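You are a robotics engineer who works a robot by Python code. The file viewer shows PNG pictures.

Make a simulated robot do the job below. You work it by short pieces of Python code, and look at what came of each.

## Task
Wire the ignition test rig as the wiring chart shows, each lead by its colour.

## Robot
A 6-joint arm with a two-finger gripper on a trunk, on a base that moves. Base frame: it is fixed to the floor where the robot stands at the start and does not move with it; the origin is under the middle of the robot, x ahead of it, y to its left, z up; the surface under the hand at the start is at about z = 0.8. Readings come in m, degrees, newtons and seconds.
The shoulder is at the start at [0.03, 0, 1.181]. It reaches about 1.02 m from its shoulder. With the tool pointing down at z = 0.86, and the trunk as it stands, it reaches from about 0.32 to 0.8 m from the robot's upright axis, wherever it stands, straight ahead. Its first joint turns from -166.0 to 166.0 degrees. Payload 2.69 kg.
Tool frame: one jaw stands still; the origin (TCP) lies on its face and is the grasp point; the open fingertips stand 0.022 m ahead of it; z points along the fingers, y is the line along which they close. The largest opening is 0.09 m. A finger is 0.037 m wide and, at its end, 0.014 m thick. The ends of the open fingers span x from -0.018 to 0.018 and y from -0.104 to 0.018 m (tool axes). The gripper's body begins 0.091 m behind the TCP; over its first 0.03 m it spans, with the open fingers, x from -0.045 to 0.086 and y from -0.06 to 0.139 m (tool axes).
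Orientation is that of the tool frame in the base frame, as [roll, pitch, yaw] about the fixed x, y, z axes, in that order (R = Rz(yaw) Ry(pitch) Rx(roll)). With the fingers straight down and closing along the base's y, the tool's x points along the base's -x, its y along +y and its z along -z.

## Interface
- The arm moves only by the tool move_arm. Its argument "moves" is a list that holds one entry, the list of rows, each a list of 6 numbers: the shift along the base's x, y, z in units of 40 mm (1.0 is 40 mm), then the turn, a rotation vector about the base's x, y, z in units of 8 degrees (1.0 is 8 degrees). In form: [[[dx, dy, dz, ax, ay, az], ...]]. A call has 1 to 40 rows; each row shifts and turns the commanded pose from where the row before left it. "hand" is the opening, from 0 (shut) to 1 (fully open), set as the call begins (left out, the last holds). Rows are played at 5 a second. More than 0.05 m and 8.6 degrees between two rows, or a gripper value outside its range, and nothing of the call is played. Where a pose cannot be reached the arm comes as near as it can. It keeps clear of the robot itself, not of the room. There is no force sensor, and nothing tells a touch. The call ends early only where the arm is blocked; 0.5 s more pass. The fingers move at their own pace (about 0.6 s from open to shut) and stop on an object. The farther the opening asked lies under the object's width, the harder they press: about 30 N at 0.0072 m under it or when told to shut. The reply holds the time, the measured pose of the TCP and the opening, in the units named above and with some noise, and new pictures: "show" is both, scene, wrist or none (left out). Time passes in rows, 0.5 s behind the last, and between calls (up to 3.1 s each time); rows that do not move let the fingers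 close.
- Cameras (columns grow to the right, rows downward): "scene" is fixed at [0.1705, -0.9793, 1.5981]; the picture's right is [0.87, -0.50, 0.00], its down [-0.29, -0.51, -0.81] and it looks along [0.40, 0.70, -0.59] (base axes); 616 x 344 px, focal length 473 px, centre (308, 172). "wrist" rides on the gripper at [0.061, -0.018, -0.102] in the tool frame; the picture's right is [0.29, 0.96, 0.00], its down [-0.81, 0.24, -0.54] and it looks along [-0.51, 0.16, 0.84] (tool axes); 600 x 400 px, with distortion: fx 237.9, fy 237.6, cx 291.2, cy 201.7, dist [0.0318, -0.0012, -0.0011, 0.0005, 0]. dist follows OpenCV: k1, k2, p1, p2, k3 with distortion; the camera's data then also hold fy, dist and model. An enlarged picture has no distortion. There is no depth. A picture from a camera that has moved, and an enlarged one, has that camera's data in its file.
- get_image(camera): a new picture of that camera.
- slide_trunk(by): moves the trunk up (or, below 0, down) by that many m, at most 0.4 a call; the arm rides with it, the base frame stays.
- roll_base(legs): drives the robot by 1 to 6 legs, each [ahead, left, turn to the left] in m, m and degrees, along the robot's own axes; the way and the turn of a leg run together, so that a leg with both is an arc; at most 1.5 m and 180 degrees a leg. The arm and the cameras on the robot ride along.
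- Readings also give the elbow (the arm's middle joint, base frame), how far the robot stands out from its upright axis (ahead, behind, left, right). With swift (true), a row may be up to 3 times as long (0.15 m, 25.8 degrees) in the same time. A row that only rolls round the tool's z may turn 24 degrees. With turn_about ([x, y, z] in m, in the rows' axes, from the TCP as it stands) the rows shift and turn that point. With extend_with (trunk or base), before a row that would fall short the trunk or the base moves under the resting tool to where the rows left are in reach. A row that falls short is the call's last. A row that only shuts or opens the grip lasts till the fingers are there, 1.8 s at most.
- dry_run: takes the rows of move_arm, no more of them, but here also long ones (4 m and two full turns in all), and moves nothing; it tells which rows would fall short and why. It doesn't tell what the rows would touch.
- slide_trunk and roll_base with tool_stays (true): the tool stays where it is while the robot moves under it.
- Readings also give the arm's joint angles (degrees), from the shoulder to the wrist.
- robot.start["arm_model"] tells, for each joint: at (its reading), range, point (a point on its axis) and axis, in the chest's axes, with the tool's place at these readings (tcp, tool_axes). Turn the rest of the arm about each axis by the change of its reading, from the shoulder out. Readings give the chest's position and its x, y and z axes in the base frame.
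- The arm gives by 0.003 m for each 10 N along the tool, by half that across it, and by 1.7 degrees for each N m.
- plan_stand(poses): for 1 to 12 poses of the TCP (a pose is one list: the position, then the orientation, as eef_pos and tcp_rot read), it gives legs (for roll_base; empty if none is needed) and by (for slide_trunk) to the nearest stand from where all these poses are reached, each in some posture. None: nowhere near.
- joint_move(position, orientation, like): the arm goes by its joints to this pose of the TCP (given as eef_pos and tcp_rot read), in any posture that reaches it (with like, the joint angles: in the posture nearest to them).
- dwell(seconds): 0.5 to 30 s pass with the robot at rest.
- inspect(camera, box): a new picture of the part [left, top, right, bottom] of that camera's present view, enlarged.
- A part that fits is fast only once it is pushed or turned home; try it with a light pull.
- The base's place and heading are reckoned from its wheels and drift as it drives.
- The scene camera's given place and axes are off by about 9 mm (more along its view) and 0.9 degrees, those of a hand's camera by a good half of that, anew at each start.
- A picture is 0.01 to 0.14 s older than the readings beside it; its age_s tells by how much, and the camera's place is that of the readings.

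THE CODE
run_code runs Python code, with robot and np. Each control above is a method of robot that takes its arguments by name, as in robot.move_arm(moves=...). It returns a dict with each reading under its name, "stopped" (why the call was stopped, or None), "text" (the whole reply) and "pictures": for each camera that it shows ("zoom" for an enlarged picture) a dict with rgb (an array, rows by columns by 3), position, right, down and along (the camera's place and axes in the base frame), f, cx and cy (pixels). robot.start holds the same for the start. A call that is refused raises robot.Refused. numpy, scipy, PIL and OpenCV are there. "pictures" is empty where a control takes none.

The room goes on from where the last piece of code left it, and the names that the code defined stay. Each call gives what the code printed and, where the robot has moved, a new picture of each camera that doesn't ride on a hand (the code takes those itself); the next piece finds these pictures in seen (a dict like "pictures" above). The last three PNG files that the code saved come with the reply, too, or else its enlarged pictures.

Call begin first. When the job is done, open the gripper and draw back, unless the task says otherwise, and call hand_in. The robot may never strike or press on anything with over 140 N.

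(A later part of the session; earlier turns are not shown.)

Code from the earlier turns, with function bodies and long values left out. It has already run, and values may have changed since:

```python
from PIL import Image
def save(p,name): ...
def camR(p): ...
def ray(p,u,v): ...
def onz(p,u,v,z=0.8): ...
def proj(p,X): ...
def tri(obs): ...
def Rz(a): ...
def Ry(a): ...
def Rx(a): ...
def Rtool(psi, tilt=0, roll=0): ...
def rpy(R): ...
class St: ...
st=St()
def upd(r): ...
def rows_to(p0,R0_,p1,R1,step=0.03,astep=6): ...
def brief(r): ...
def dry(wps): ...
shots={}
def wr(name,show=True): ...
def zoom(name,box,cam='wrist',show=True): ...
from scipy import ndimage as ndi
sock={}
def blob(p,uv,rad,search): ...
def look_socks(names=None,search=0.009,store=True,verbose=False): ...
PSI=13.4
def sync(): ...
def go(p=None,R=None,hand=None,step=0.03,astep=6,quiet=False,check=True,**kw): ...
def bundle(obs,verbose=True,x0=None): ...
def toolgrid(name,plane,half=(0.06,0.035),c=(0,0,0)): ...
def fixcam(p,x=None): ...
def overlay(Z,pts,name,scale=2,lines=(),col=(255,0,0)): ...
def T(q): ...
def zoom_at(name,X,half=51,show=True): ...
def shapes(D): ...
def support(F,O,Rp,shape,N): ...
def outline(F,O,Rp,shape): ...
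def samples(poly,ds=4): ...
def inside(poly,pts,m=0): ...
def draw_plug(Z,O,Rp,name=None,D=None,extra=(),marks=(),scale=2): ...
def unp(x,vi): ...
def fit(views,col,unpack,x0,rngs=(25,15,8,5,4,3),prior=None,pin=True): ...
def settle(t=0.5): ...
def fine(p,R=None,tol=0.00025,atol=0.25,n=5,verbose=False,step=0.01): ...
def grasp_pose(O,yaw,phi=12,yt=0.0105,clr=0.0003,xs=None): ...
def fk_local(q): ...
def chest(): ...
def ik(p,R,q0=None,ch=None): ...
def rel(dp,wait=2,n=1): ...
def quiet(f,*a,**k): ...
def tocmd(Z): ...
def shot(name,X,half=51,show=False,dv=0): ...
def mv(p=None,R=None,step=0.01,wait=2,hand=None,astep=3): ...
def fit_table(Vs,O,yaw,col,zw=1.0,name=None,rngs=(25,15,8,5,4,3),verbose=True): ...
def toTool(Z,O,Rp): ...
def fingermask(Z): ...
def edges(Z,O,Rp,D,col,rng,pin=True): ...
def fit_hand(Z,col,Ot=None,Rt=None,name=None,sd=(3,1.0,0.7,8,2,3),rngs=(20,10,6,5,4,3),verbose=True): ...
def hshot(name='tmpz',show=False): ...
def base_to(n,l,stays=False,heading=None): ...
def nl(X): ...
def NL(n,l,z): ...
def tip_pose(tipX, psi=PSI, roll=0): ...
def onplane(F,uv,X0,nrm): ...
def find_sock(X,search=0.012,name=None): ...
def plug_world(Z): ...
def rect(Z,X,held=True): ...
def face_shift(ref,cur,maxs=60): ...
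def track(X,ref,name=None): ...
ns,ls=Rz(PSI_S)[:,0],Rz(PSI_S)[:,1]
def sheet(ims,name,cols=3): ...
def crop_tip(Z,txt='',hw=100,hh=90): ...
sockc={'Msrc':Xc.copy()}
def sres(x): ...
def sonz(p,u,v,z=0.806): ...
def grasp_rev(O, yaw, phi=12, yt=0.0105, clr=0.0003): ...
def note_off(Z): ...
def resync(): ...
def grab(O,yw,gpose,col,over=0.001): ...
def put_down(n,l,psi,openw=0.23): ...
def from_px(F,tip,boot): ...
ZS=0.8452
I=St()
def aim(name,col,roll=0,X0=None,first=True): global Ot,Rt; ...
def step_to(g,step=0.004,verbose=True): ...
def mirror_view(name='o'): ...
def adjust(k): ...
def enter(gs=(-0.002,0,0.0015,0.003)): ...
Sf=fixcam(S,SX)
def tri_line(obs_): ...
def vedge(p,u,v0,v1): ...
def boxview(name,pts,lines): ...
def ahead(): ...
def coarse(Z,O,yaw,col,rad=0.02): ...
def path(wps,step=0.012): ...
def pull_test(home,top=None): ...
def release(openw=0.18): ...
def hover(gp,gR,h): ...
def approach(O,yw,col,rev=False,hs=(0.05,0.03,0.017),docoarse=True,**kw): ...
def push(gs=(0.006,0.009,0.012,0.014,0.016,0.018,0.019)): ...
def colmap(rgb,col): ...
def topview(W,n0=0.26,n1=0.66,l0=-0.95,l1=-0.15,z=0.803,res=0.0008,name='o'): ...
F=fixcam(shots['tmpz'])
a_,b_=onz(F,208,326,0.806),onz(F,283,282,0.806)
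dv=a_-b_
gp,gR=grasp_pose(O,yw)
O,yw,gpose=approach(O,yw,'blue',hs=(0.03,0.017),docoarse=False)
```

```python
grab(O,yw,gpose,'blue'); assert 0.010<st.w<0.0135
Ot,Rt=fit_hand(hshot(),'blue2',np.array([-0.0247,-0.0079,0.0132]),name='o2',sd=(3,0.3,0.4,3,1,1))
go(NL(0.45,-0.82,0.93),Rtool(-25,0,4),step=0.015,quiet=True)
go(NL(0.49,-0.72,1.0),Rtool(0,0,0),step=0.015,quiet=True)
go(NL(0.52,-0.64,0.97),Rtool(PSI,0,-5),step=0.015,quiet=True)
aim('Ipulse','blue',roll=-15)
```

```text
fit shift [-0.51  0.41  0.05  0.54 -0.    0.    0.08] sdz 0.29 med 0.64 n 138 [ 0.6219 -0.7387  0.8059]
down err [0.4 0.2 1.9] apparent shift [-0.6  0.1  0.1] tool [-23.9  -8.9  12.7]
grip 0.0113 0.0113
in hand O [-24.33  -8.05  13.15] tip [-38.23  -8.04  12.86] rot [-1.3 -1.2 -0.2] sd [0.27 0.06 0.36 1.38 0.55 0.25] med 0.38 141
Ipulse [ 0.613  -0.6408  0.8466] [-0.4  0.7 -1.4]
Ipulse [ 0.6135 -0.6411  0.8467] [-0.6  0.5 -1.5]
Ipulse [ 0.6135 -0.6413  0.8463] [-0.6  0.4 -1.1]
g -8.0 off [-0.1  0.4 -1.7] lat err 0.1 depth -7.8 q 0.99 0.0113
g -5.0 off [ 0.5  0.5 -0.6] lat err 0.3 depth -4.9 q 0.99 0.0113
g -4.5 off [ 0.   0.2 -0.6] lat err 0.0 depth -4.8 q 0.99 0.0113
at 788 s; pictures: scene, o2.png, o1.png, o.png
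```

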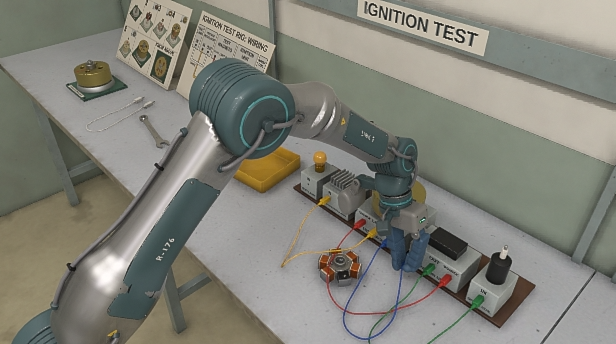

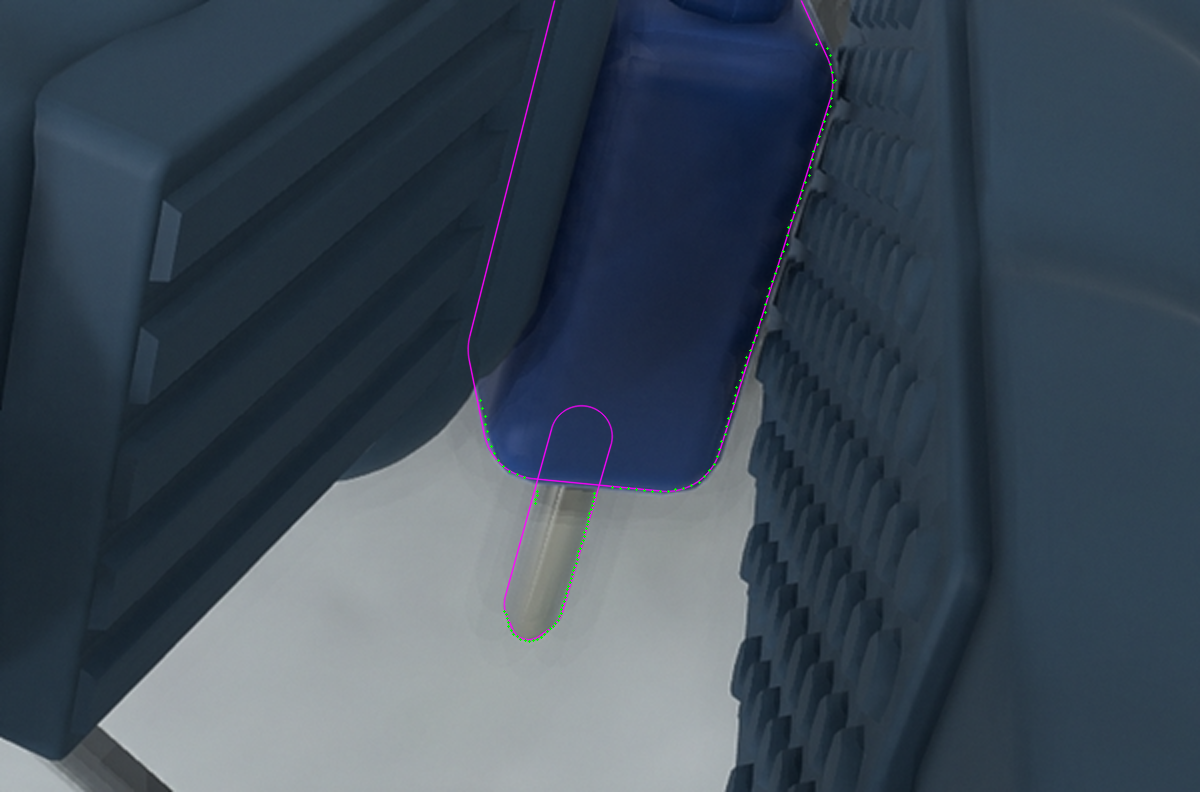

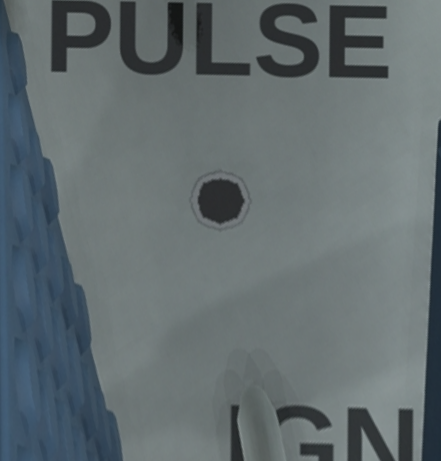

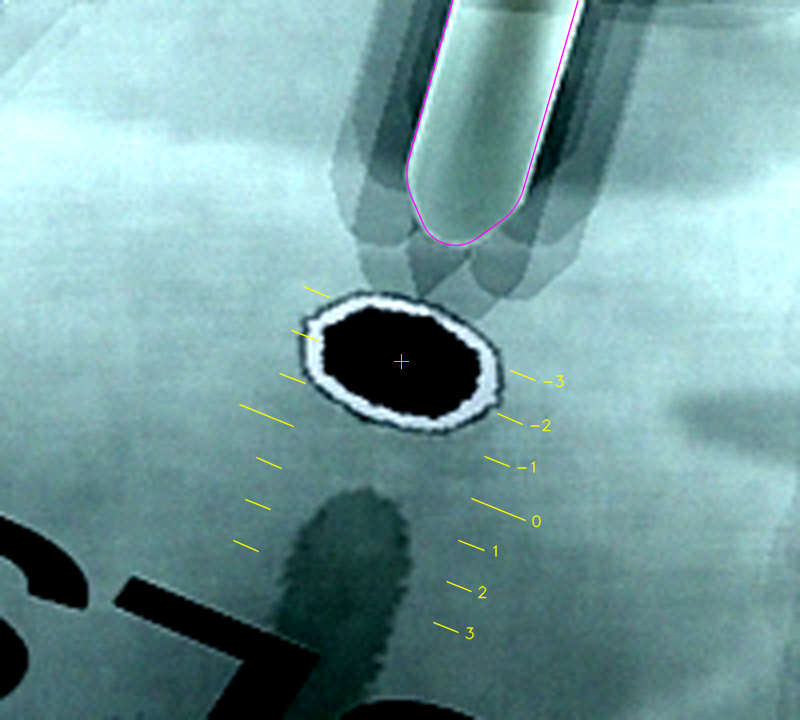

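```python
I.d=I.d-0.0002*ls
enter(); Image.open('o.png').save('o1.png')
assert I.depth>0.0015
push()
```

```text
g -2.0 off [ 0.4  0.5 -0.8] lat err -0.2 depth -1.7 q 0.96 0.0113
g 0.0 off [ 0.3  0.3 -1.4] lat err -0.4 depth -0.1 q 0.96 0.0113
g 1.5 off [-0.7  1.4 -1.5] lat err 0.2 depth 0.8 q 0.97 0.0113
g 3.0 off [-1.  -0.1 -1. ] lat err 0.3 depth 2.7 q 0.97 0.0113
g 6.0 off [-1.6  0.5 -0.6] lat err 0.5 depth 5.2 q 0.97 0.0113
g 9.0 off [-2.3  0.4 -0.4] lat err 0.5 depth 8.3 q 0.91 0.0113
g 12.0 off [-2.8  0.2 -0.4] lat err 1.0 depth 9.9 q 0.92 0.0113
g 14.0 off [-4.5  0.2 -0.9] lat err 1.5 depth 10.9 q 0.86 0.0113
g 16.0 off [-3.9  0.4 -0.5] lat err 1.2 depth 13.6 q 0.81 0.0113
g 18.0 off [-4.1  1.1 -0.4] lat err 1.3 depth 14.9 q 0.70 0.0113
g 19.0 off [-5.1  1.1 -0.4] lat err 1.7 depth 15.1 q 0.72 0.0113
at 796 s; pictures: scene, o1.png, o.png
```

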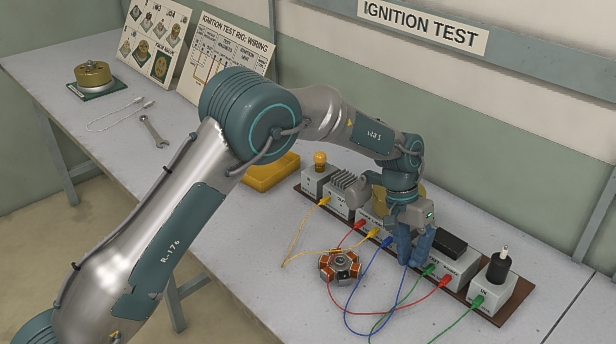

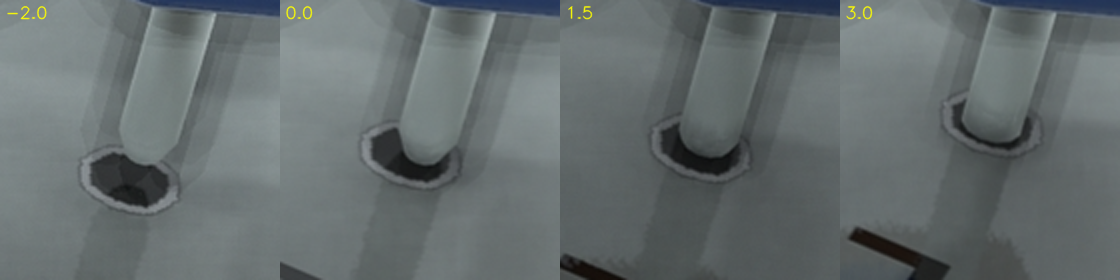

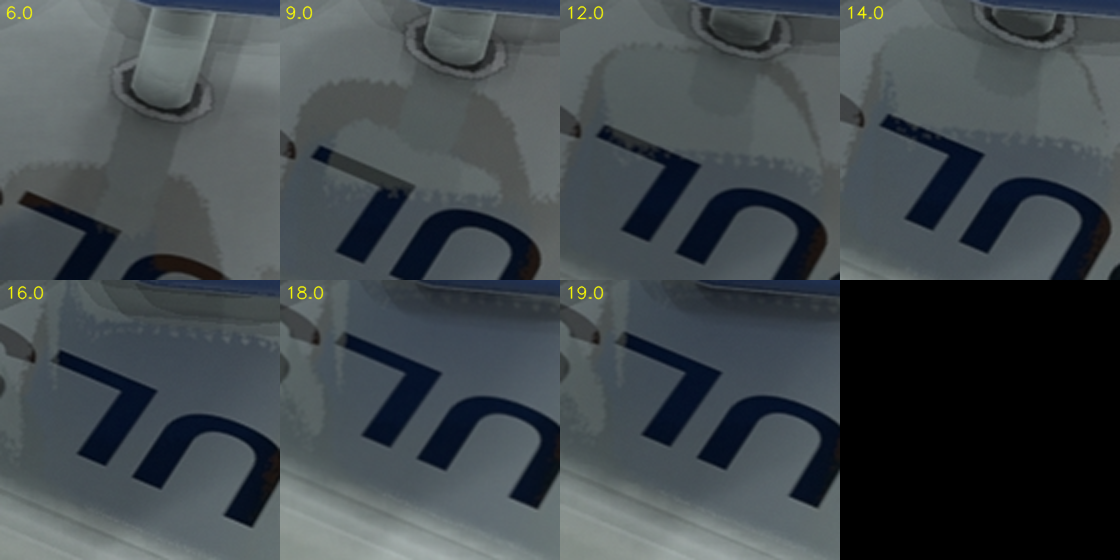

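```python
pull_test(0.0145)
sockc['Ipulse']=I.X+I.d
release(); go(NL(0.48,-0.50,1.05),Rtool(PSI,0,0),hand=0.23,quiet=True)
uv=proj(Sf,sock['Ipulse']); zoom('s3',[uv[0]-70,uv[1]-45,uv[0]+60,uv[1]+30],cam='scene')
base_to(-0.05,0.25)
go(NL(0.53,0.47,0.95),Rtool(PSI,0,0),hand=0.6,quiet=True); resync(); tocmd(wr('w'))
```

```text
g 14.5 off [-0.6  0.4 -0. ] lat err 0.4 depth 14.2 q 0.88 0.0113
g 12.5 off [ 1.3 -0.  -1.2] lat err -0.3 depth 13.9 q 0.85 0.0113
g 18.0 off [-3.6 -0.1 -1. ] lat err 1.4 depth 14.8 q 0.71 0.0113
g 15.0 off [-0.3  0.5 -1.3] lat err 0.5 depth 14.2 q 0.88 0.0113
None [-0.0958, 0.2222, 12.6] [0.4296 0.3559 1.0487] [179.8, -0.1, -166.8] [-2.3, 15.6, 0.0, 96.5, 0.2, 67.8, 1.4]
at 815 s; pictures: scene, o.png, s3.png, w.png
```

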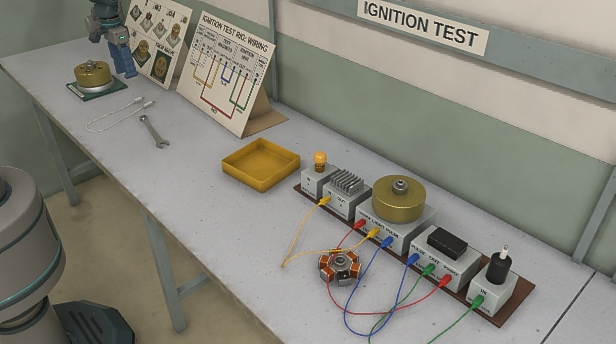

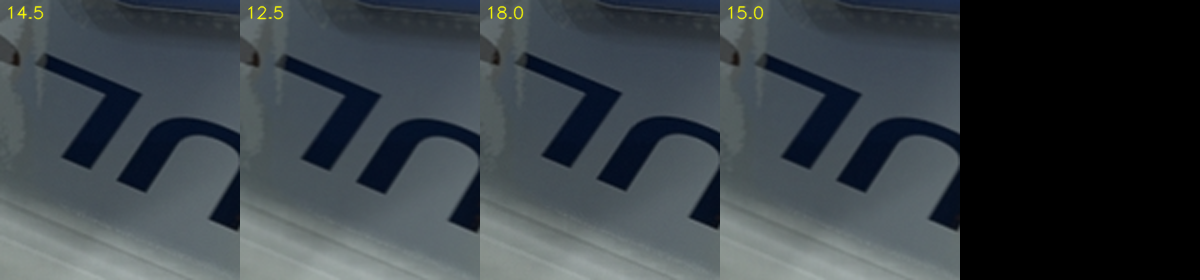

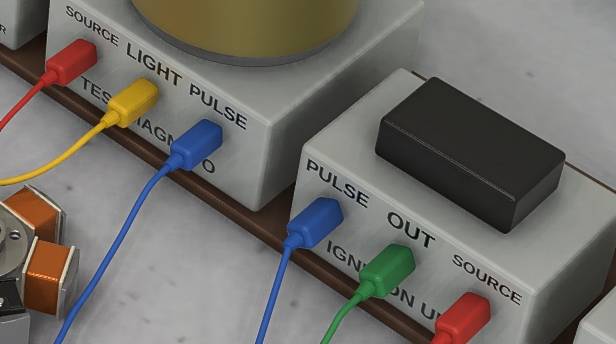

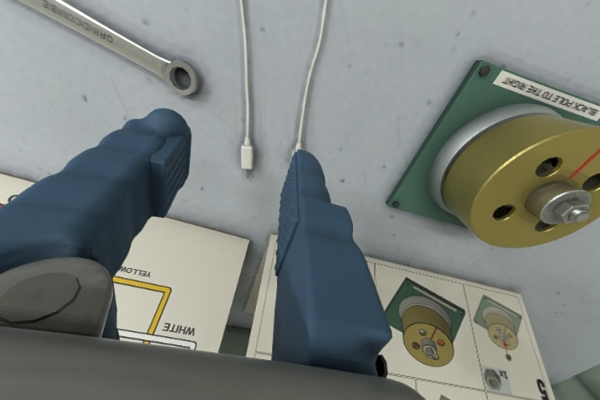

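```python
O,yw=from_px(fixcam(shots['w']),(248,178),(247,137)); print(nl(O),yw)
gp,gR=grasp_pose(O,yw); print(ik(gp,gR)); go(hover(gp,gR,0.05),gR,hand=0.23,quiet=True); resync()
Z=shot('q1',O+Rz(yw)@[-0.008,0,0],57)
g=ndi.gaussian_filter(Z['rgb'].astype(float),(1.2,1.2,0)); wv=(g[...,0]-g[...,2])/(g.sum(2)+20)*3
print(np.percentile(wv,[5,25,50,75,95]))
sheet([draw_plug(Z,O,Rz(yw),scale=1),np.dstack([np.clip((wv+0.1)*1000,0,255).astype(np.uint8)]*3)],'o',2)
```

```text
len 49.1
[0.5908 0.4417 0.806 ] 25.554726919729166
(array([-16.,  43.,   0.,  90.,  16.,  48.,  -8.]), np.float64(0.0))
[-0.4897 -0.4602 -0.2781 -0.0364  0.0438]
at 817 s; pictures: scene, o.png
```

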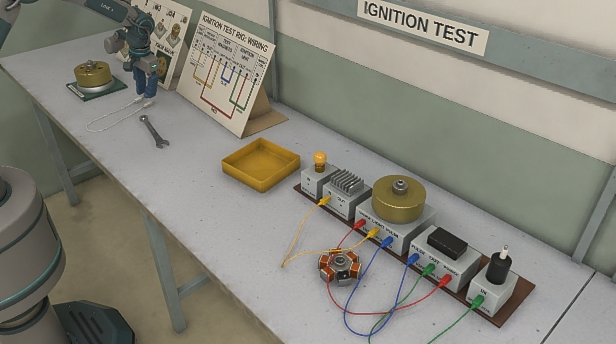

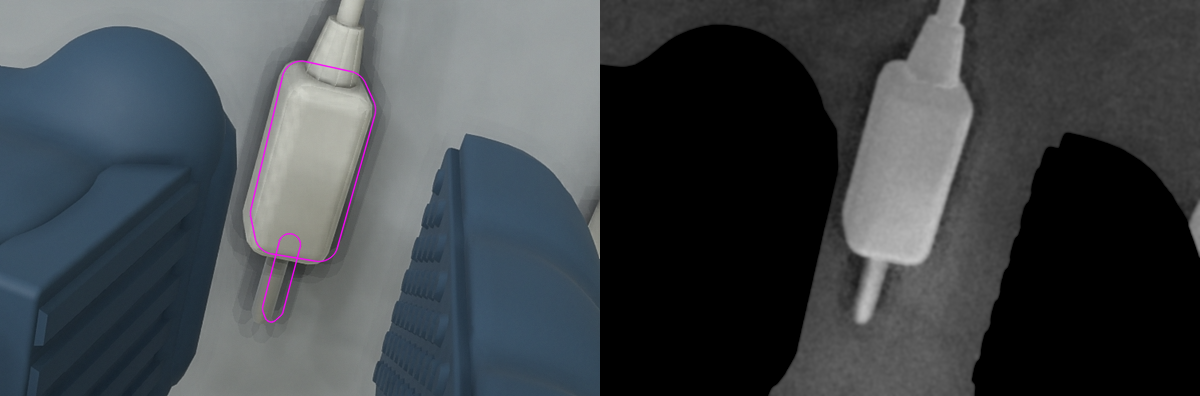

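```python
_cm3=colmap
def colmap(rgb,col):
    if col=='warm':
        g=ndi.gaussian_filter(np.asarray(rgb).astype(float),(0.7,0.7,0)); wv=(g[...,0]-g[...,2])/(g.sum(2)+20)*3
        base=np.percentile(wv[wv>-0.15],30); return np.clip(wv-base,0.005,0.075)*11
    return _cm3(rgb,col)
O,yw,gpose=approach(O,yw,'warm',hs=(0.03,0.017))
```

```text
coarse 0.99 0 [ 0.7 -0.2  0. ]
fit shift [ 0.44  0.3  -0.02  1.13  0.    0.   -0.04] sdz 0.33 med 1.2 n 71 [0.4734 0.5667 0.8059]
fit shift [ 1.4   0.18  0.01 -0.47  0.    0.    0.01] sdz 0.32 med 1.01 n 92 [0.4749 0.567  0.8057]
fit shift [ 0.53 -0.87  0.13 -1.06  0.   -0.    0.19] sdz 0.32 med 0.78 n 124 [0.4754 0.5661 0.8061]
off [-0.7 -0.7  0.3]
at 819 s; pictures: scene, o.png
```

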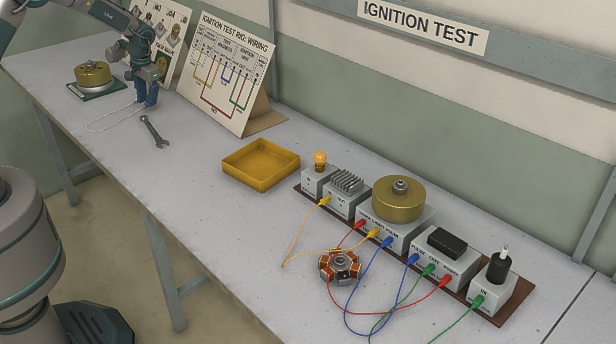

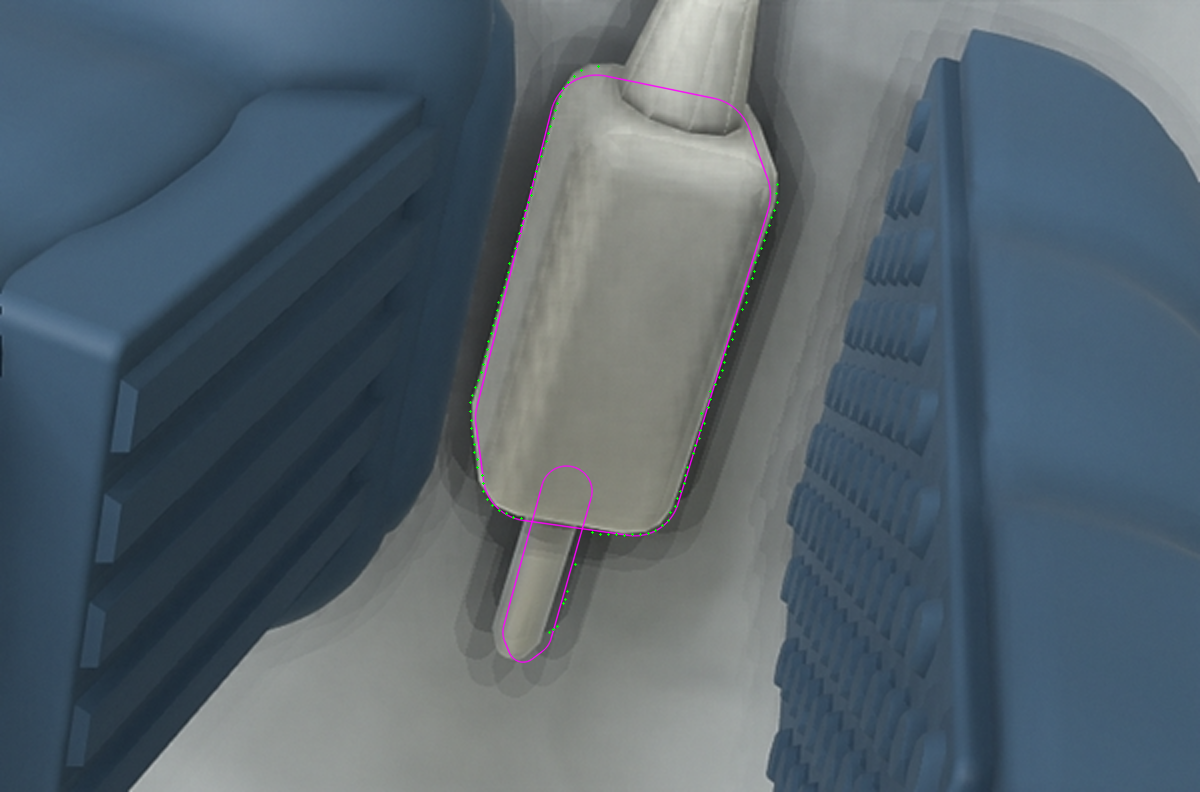

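```python
grab(O-Rz(yw)@[0.0006,0,0],yw,gpose,'warm'); assert 0.010<st.w<0.0135
Ot,Rt=fit_hand(hshot(),'warm',np.array([-0.0249,-0.0079,0.0132]),name='o2',sd=(3,0.2,0.2,2,0.7,0.7))
go(NL(0.56,0.45,0.90),Rtool(PSI+5,0,0),step=0.015,quiet=True)
go(NL(0.575,0.48,1.0),step=0.015,quiet=True)
for by in(0.15,0.08,0.06,0.10):
    r=upd(robot.slide_trunk(by=by)); sync(); print(nl(st.p),st.w)
settle(2); zoom('s4',[0,0,240,170],cam='scene')
```

```text
fit shift [-0.59 -1.48  0.18 -1.68 -0.   -0.    0.26] sdz 0.29 med 0.94 n 97 [0.4743 0.5644 0.8065]
down err [-0.8  0.3  1. ] apparent shift [-1.2 -1.1  0.4] tool [-23.3  -9.8  12.3]
grip 0.0118 0.0118
in hand O [-23.74  -7.95  13.23] tip [-37.64  -7.88  13.23] rot [-0.9 -0.1  0.3] sd [0.16 0.08 0.2  1.23 0.6  0.32] med 0.63 59
[0.5752 0.4807 1.1507] 0.0118
[0.5748 0.4789 1.2293] 0.0118
[0.5755 0.48   1.2906] 0.0118
[0.5765 0.4814 1.3882] 0.0118
at 838 s; pictures: scene, o2.png, s4.png
```

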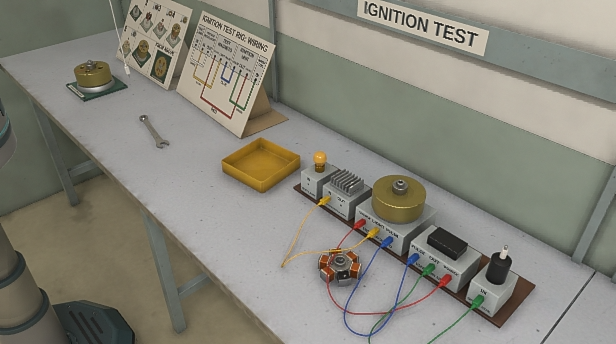

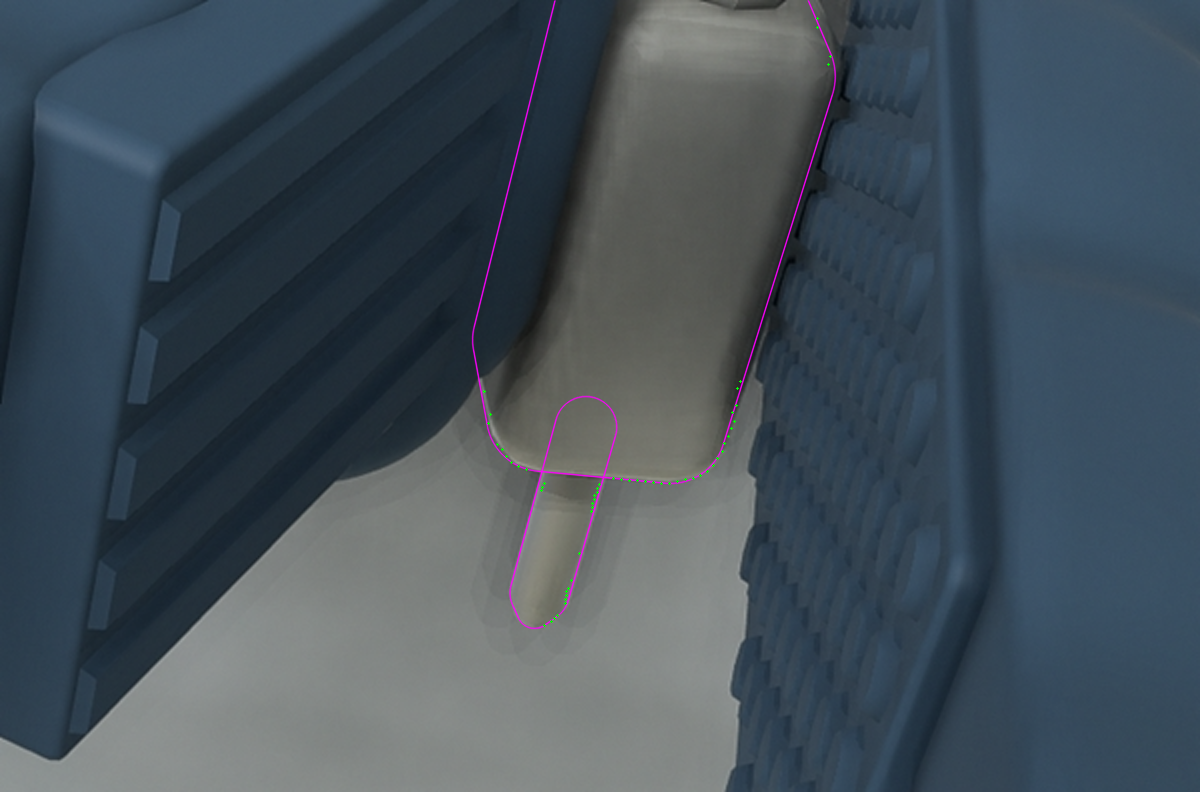

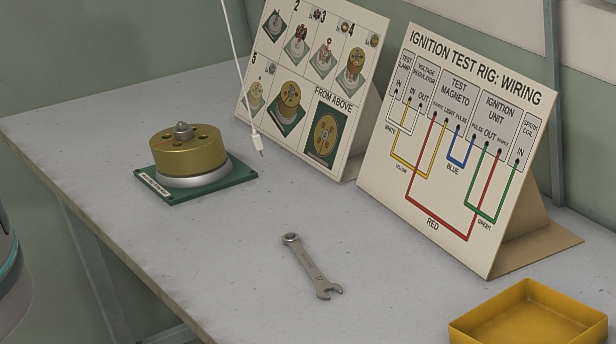

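```python
go(NL(0.52,0.30,1.40),Rtool(PSI,0,0),step=0.012,quiet=True)
base_to(-0.04,-0.33); settle(3); print(nl(st.p),st.w,st.r['chest position'])
go(NL(0.51,-0.22,1.40),Rtool(PSI,0,0),step=0.012,quiet=True); resync(); W=tocmd(wr('w'))
topview(tocmd(zoom('tmpz',[90,0,390,200],show=False)),l0=-0.7,l1=0.0,z=0.803)
```

```text
None [0.0319, -0.3336, 12.0] [ 0.5643 -0.1431  1.4024] [179.8, -0.1, -166.8] [-7.8, 20.0, 0.0, 95.9, 0.2, 64.0, 6.7]
[ 0.5158 -0.2701  1.4024] 0.0118 [0.0353, -0.3316, 1.4028]
at 853 s; pictures: scene, w.png, o.png
```

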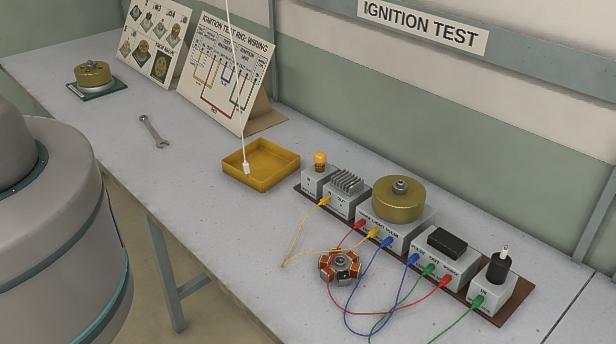

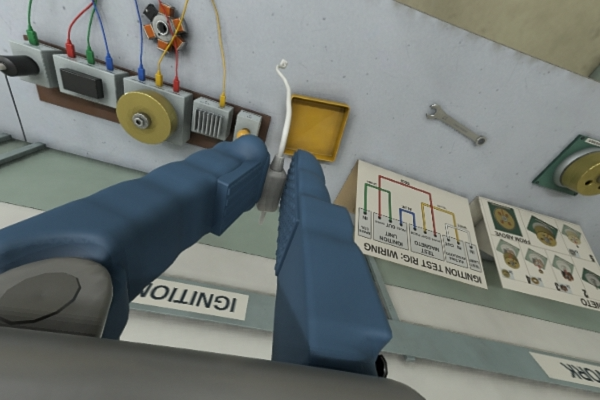

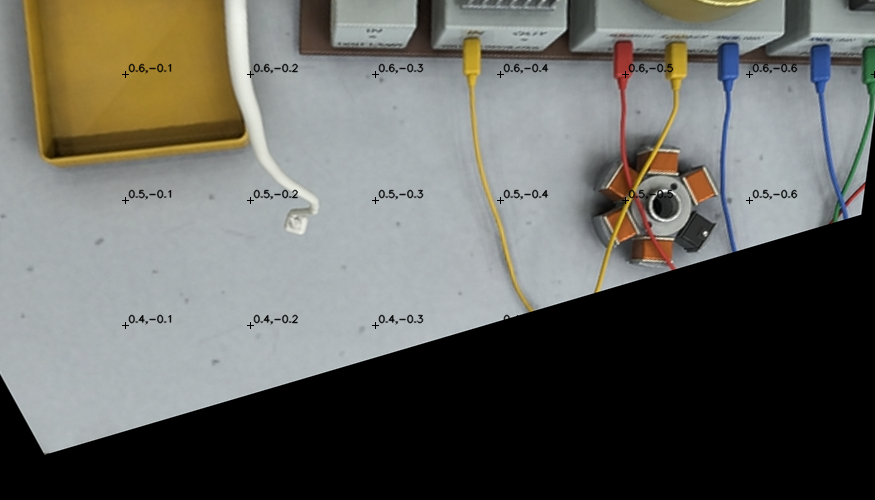

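```python
r=upd(robot.slide_trunk(by=-0.15,tool_stays=True)); sync()
go(NL(0.49,-0.20,1.37),Rtool(PSI,0,0),step=0.01,quiet=True); go(NL(0.49,-0.20,1.315),step=0.01,quiet=True); settle(5)
path([(0.49,-0.20,1.288),(0.46,-0.235,1.245),(0.44,-0.28,1.175),(0.44,-0.34,1.10)])
wr('w1')
path([(0.46,-0.40,1.02),(0.50,-0.413,0.94)])
r=upd(robot.slide_trunk(by=-0.25,tool_stays=True)); sync(); print(st.w,st.r['joint angles'])
resync(); tocmd(wr('w'))
Z=hshot(); draw_plug(Z,*plug_world(Z),'o2')
```

```text
0.0118 [7.5, 22.2, 0.0, 103.2, -0.1, 54.3, -8.9]
at 883 s; pictures: scene, w1.png, w.png, o2.png
```

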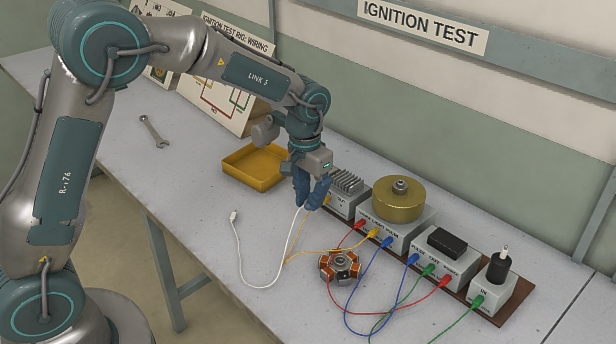

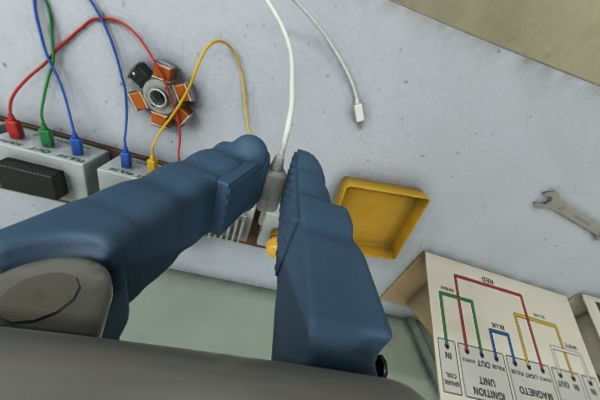

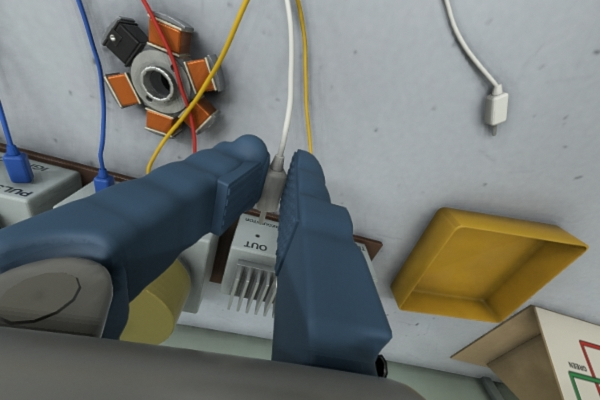

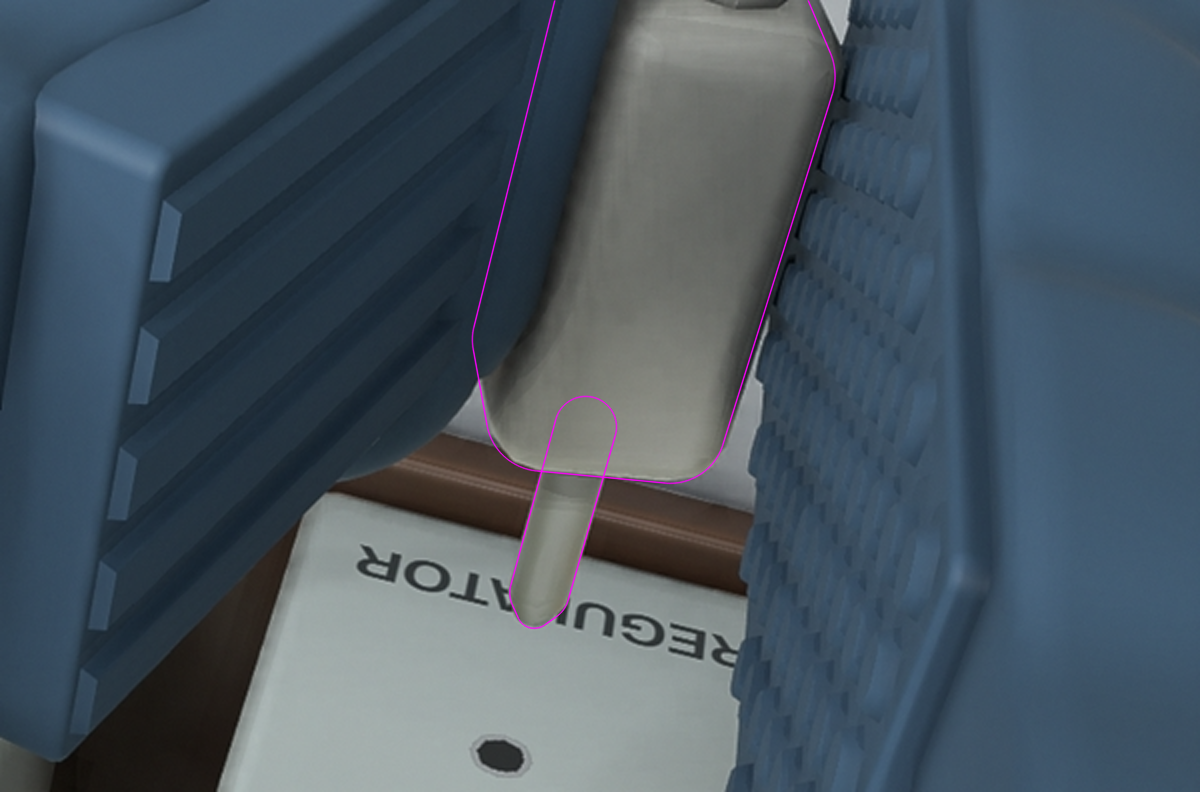

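```python
F=fixcam(Z); a_,b_=onz(F,167,246,0.81),onz(F,372,298.5,0.81); dv=b_-a_; print('face normal',np.degrees(np.arctan2(dv[1],dv[0]))-90)
X0=onz(F,250,377.5,ZS); print(nl(X0),nl(X0-sock['Vout']))
ODO=X0-sock['Vout']; ODO[2]=0
aim('Vout','warm',roll=4)
uv=proj(Sf,sock['Vout']); zoom('s3',[uv[0]-60,uv[1]-26,uv[0]+44,uv[1]+32],cam='scene')
```

```text
face normal 11.891767289642345
[ 0.6182 -0.4137  0.8452] [ 0.0138  0.0015 -0.0003]
Vout [ 0.619  -0.4143  0.8454] [ 0.1  0.5 -0.2]
Vout [ 0.6195 -0.4147  0.8458] [ 0.   0.7 -0.6]
Vout [ 0.6187 -0.4152  0.8457] [ 0.1  0.8 -0.5]
g -8.0 off [-0.7  1.7 -0.5] lat err -0.1 depth -8.3 q 0.99 0.0118
g -5.0 off [ 0.2  0.5 -1.8] lat err 0.3 depth -6.1 q 0.99 0.0118
g -4.5 off [ 0.6  1.7 -0.7] lat err -0.2 depth -4.9 q 0.99 0.0118
at 890 s; pictures: scene, o1.png, o.png, s3.png
```

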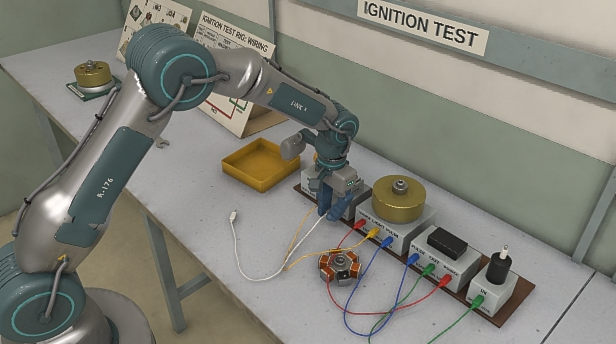

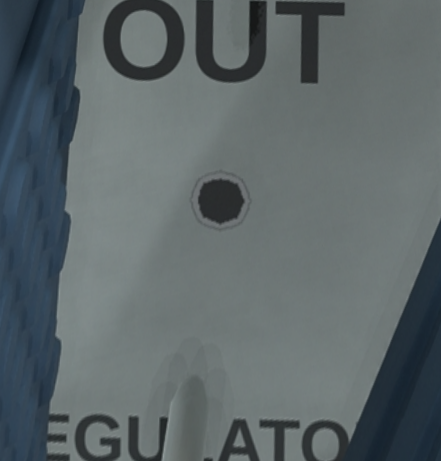

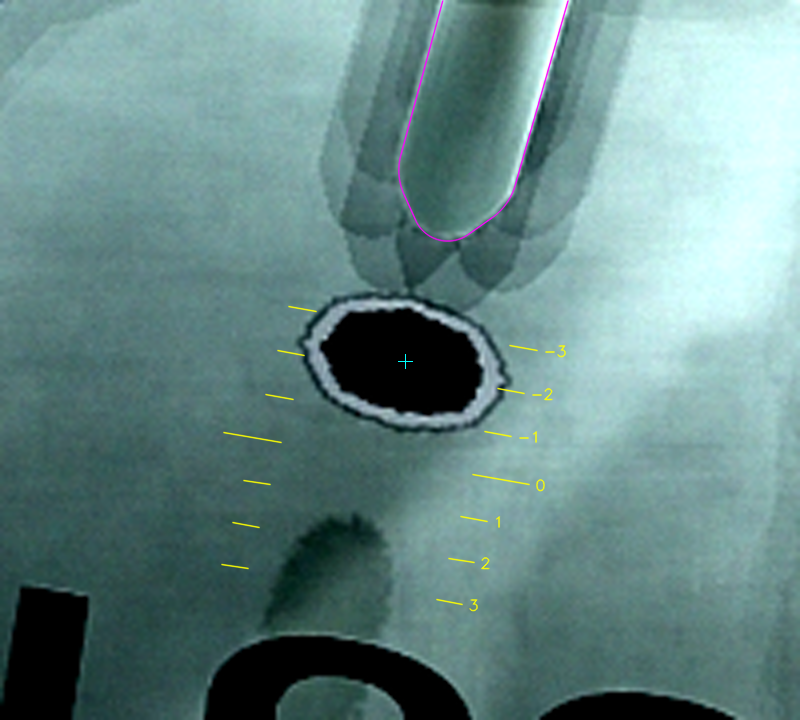

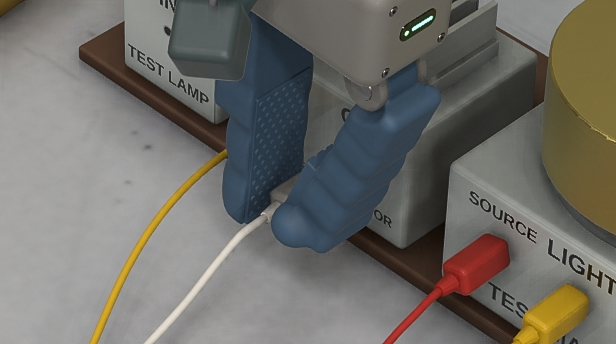

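```python
PSI_S=12.5; ns,ls=Rz(PSI_S)[:,0],Rz(PSI_S)[:,1]
adjust(0.8); step_to(-0.004)
enter(); Image.open('o.png').save('o1.png')
assert I.depth>0.0015
push()
```

```text
g -4.0 off [ 0.6  0.7 -0.6] lat err -0.3 depth -4.2 q 0.99 0.0118
g -2.0 off [-0.3  0.1 -0.7] lat err -0.4 depth -1.8 q 0.99 0.0118
g 0.0 off [-0.2  1.  -2. ] lat err -0.1 depth -0.5 q 0.95 0.0118
g 1.5 off [-0.2  1.  -1. ] lat err 0.4 depth 1.1 q 0.90 0.0118
g 3.0 off [-0.1  1.4  0.3] lat err -0.2 depth 2.8 q 0.89 0.0118
g 6.0 off [-0.4  1.  -1.4] lat err -0.4 depth 5.2 q 0.85 0.0118
g 9.0 off [-1.3  2.  -0.6] lat err -0.4 depth 8.1 q 0.91 0.0118
g 12.0 off [-2.1  1.3 -0.8] lat err -0.6 depth 9.9 q 0.88 0.0118
g 14.0 off [-1.7  0.4 -0.9] lat err -0.7 depth 11.1 q 0.81 0.0118
g 16.0 off [-2.6  0.8 -0.5] lat err -0.6 depth 13.8 q 0.80 0.0118
g 18.0 off [-3.4  0.2 -0.4] lat err -0.7 depth 15.0 q 0.72 0.0118
g 19.0 off [-4.4  0.2 -0.4] lat err -8.2 depth 25.2 q 0.71 0.0118
at 899 s; pictures: scene, o1.png, o.png
```

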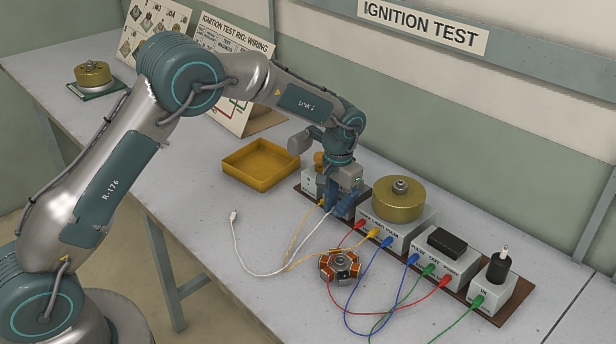

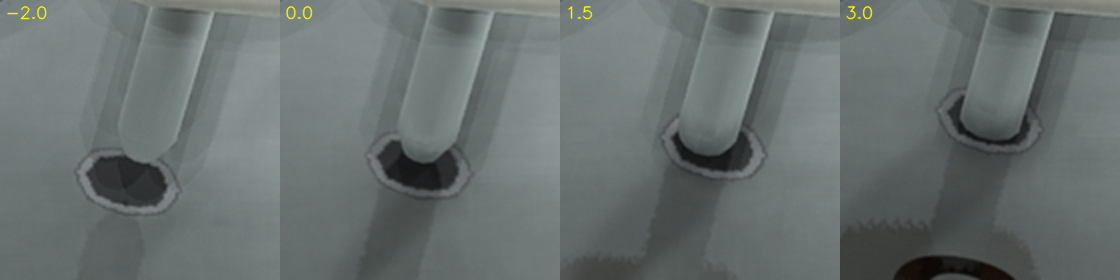

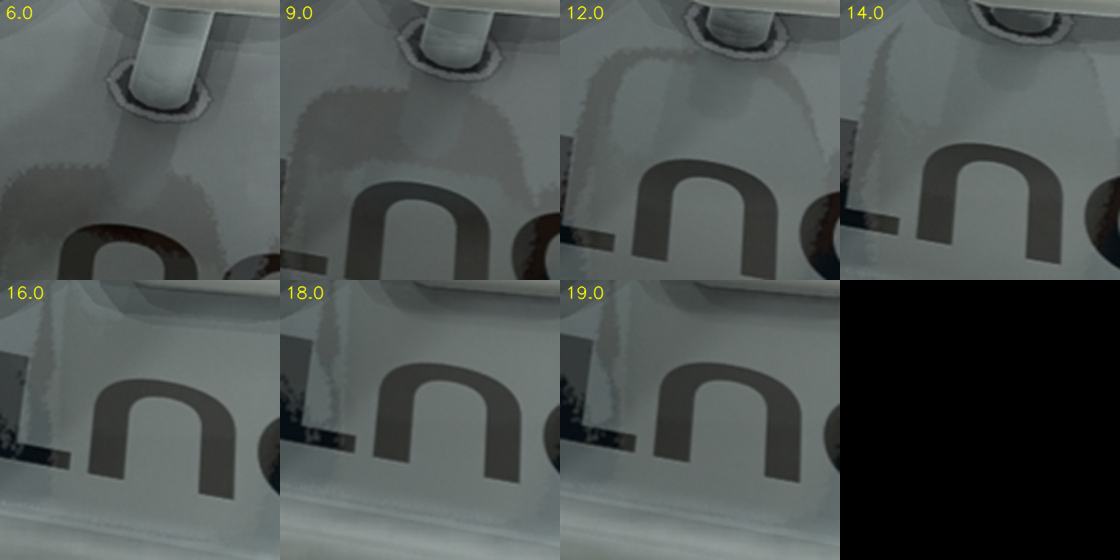

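```python
pull_test(0.0147)
sockc['Vout']=I.X+I.d
release(); go(NL(0.46,-0.30,0.96),Rtool(PSI+10,0,0),hand=0.23,quiet=True); go(NL(0.45,-0.215,0.94),Rtool(PSI+25,0,0),quiet=True); resync(); tocmd(wr('w'))
uv=proj(Sf,sock['Vout']); zoom('s3',[uv[0]-60,uv[1]-26,uv[0]+44,uv[1]+32],cam='scene')
```

```text
g 14.7 off [-0.2  0.7 -0.6] lat err -0.2 depth 14.4 q 0.91 0.0118
g 12.7 off [ 2.5  0.7 -0.7] lat err 0.2 depth 14.1 q 0.90 0.0118
g 18.2 off [-2.7  0.8 -0. ] lat err -0.6 depth 15.0 q 0.71 0.0118
g 15.2 off [-0.3  0.7 -0.3] lat err -0.2 depth 14.5 q 0.89 0.0118
at 912 s; pictures: scene, o.png, w.png, s3.png
```

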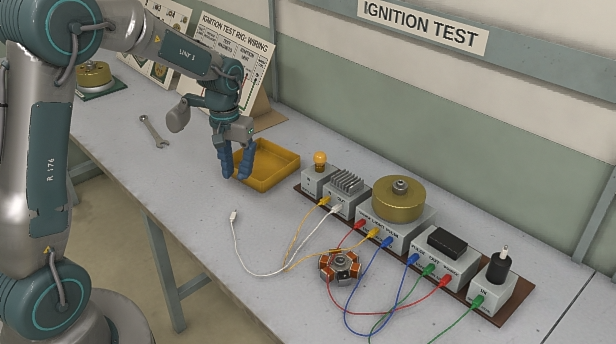

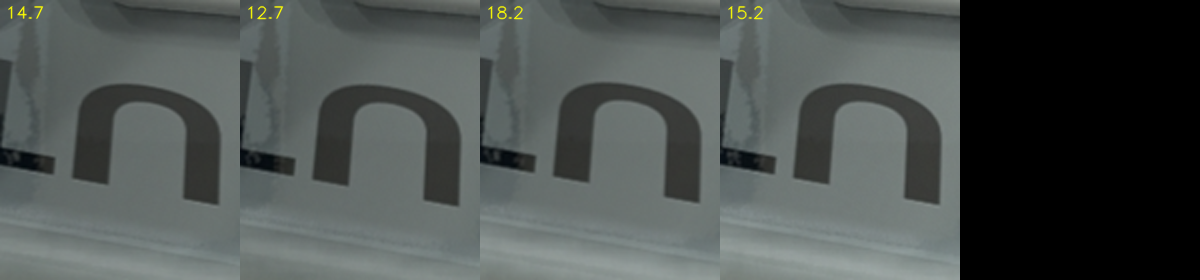

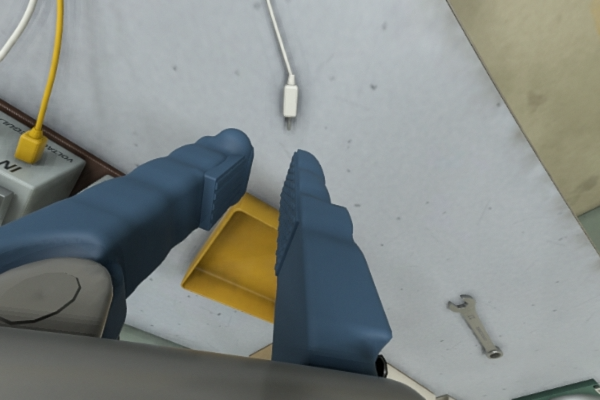

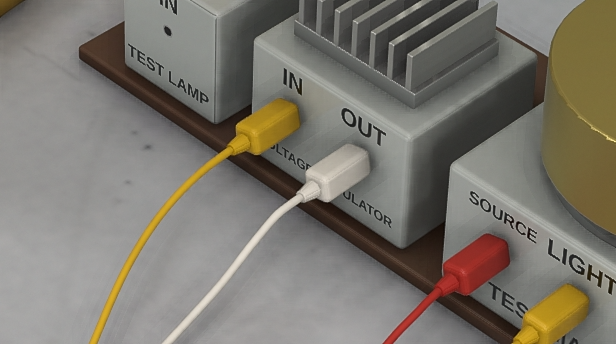

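```python
O,yw=from_px(fixcam(shots['w']),(289,131),(292,75)); print(nl(O),yw)
gp,gR=grasp_pose(O,yw); print(ik(gp,gR)); go(hover(gp,gR,0.06),gR,quiet=True)
O,yw,gpose=approach(O,yw,'warm',hs=(0.04,0.028,0.017),xs=0.0255)
```

```text
len 49.9
[ 0.4423 -0.2174  0.806 ] 51.58508803344856
(array([ -9.,  28.,   0., 118.,  16.,  41., -43.]), np.float64(0.0))
coarse 0.98 0 [ 1.7 -0.6  0. ]
fit shift [0.11 0.32 0.1  0.98 0.   0.   0.14] sdz 0.33 med 0.59 n 101 [ 0.4824 -0.1093  0.8062]
fit shift [ 0.07 -0.51  0.09  0.15  0.   -0.    0.13] sdz 0.32 med 0.31 n 105 [ 0.4825 -0.1097  0.8063]
fit shift [ 0.19 -1.1   0.13  0.28  0.   -0.    0.19] sdz 0.32 med 0.59 n 115 [ 0.4828 -0.1108  0.8064]
fit shift [ 0.09 -0.34  0.1  -0.77  0.   -0.    0.15] sdz 0.31 med 0.31 n 117 [ 0.4829 -0.111   0.8065]
off [-0.6  1.  -0.2]
at 917 s; pictures: scene, o.png
```

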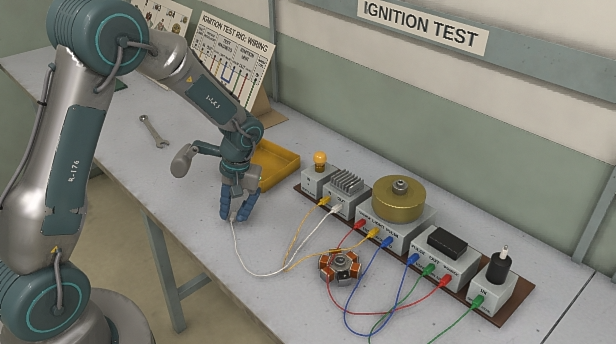

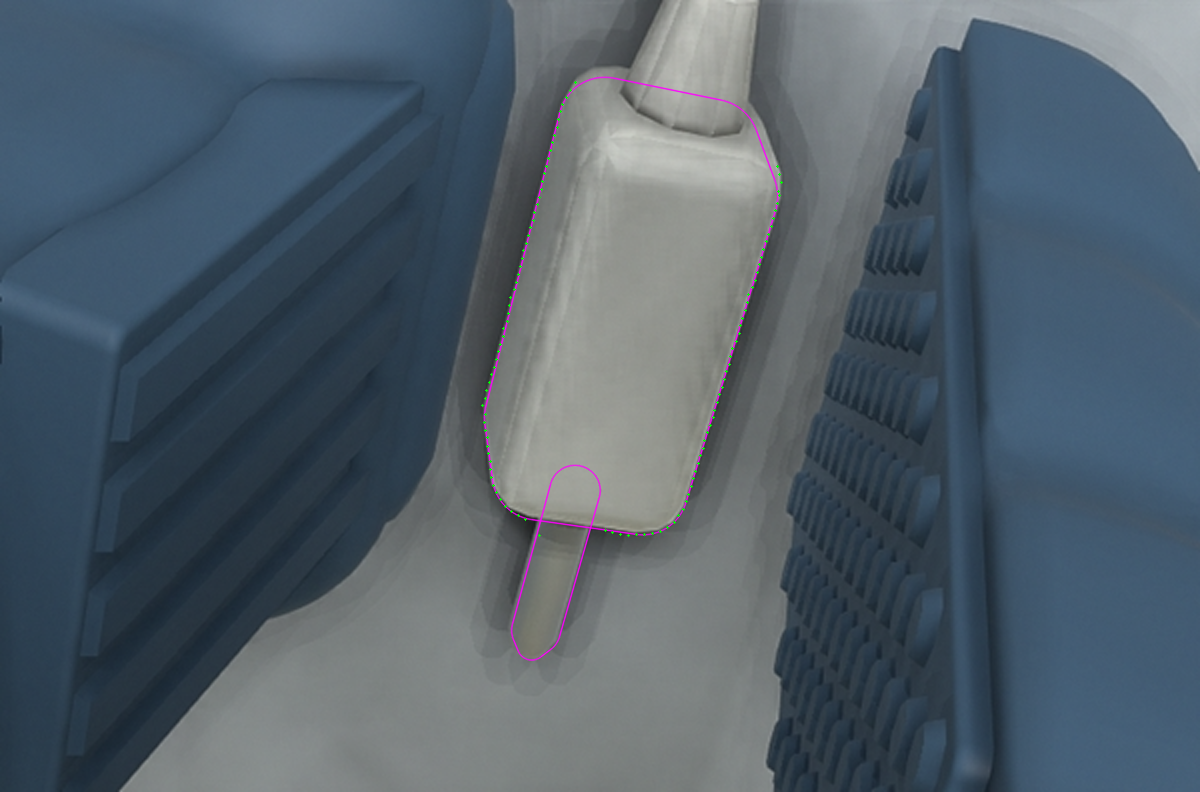

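```python
grab(O,yw,gpose,'warm'); assert 0.010<st.w<0.0135
Ot,Rt=fit_hand(hshot(),'warm',np.array([-0.0255,-0.0079,0.0132]),name='o2',sd=(3,0.2,0.2,2,0.7,0.7))
go(st.cp+[0,0,0.05],quiet=True,step=0.02)
aim('Lin','warm')
```

```text
fit shift [-0.69 -0.53 -0.03  1.09 -0.   -0.   -0.05] sdz 0.3 med 0.95 n 118 [ 0.4822 -0.1115  0.8064]
down err [0.7 0.5 1.1] apparent shift [-0.8  0.2 -0.1] tool [-24.7  -8.5  13.1]
grip 0.0117 0.0117
in hand O [-25.51  -7.88  13.19] tip [-39.41  -7.76  13.14] rot [-0.8 -0.3  0.4] sd [0.17 0.09 0.2  1.27 0.61 0.3 ] med 1.28 90
Lin [ 0.6222 -0.2985  0.8448] [-0.8 -0.5  0.4]
Lin [ 0.6225 -0.2983  0.8452] [-0.5 -0.8 -0. ]
Lin [ 0.6223 -0.2986  0.8454] [-0.3 -0.8 -0.2]
g -8.0 off [-1.  -1.6 -0.7] lat err 0.0 depth -8.3 q 0.99 0.0117
g -5.0 off [-1.  -2.1 -0.9] lat err -0.1 depth -5.0 q 0.99 0.0117
g -4.5 off [-1.6 -1.9 -0.7] lat err -0.1 depth -5.1 q 0.98 0.0117
at 932 s; pictures: scene, o2.png, o1.png, o.png
```

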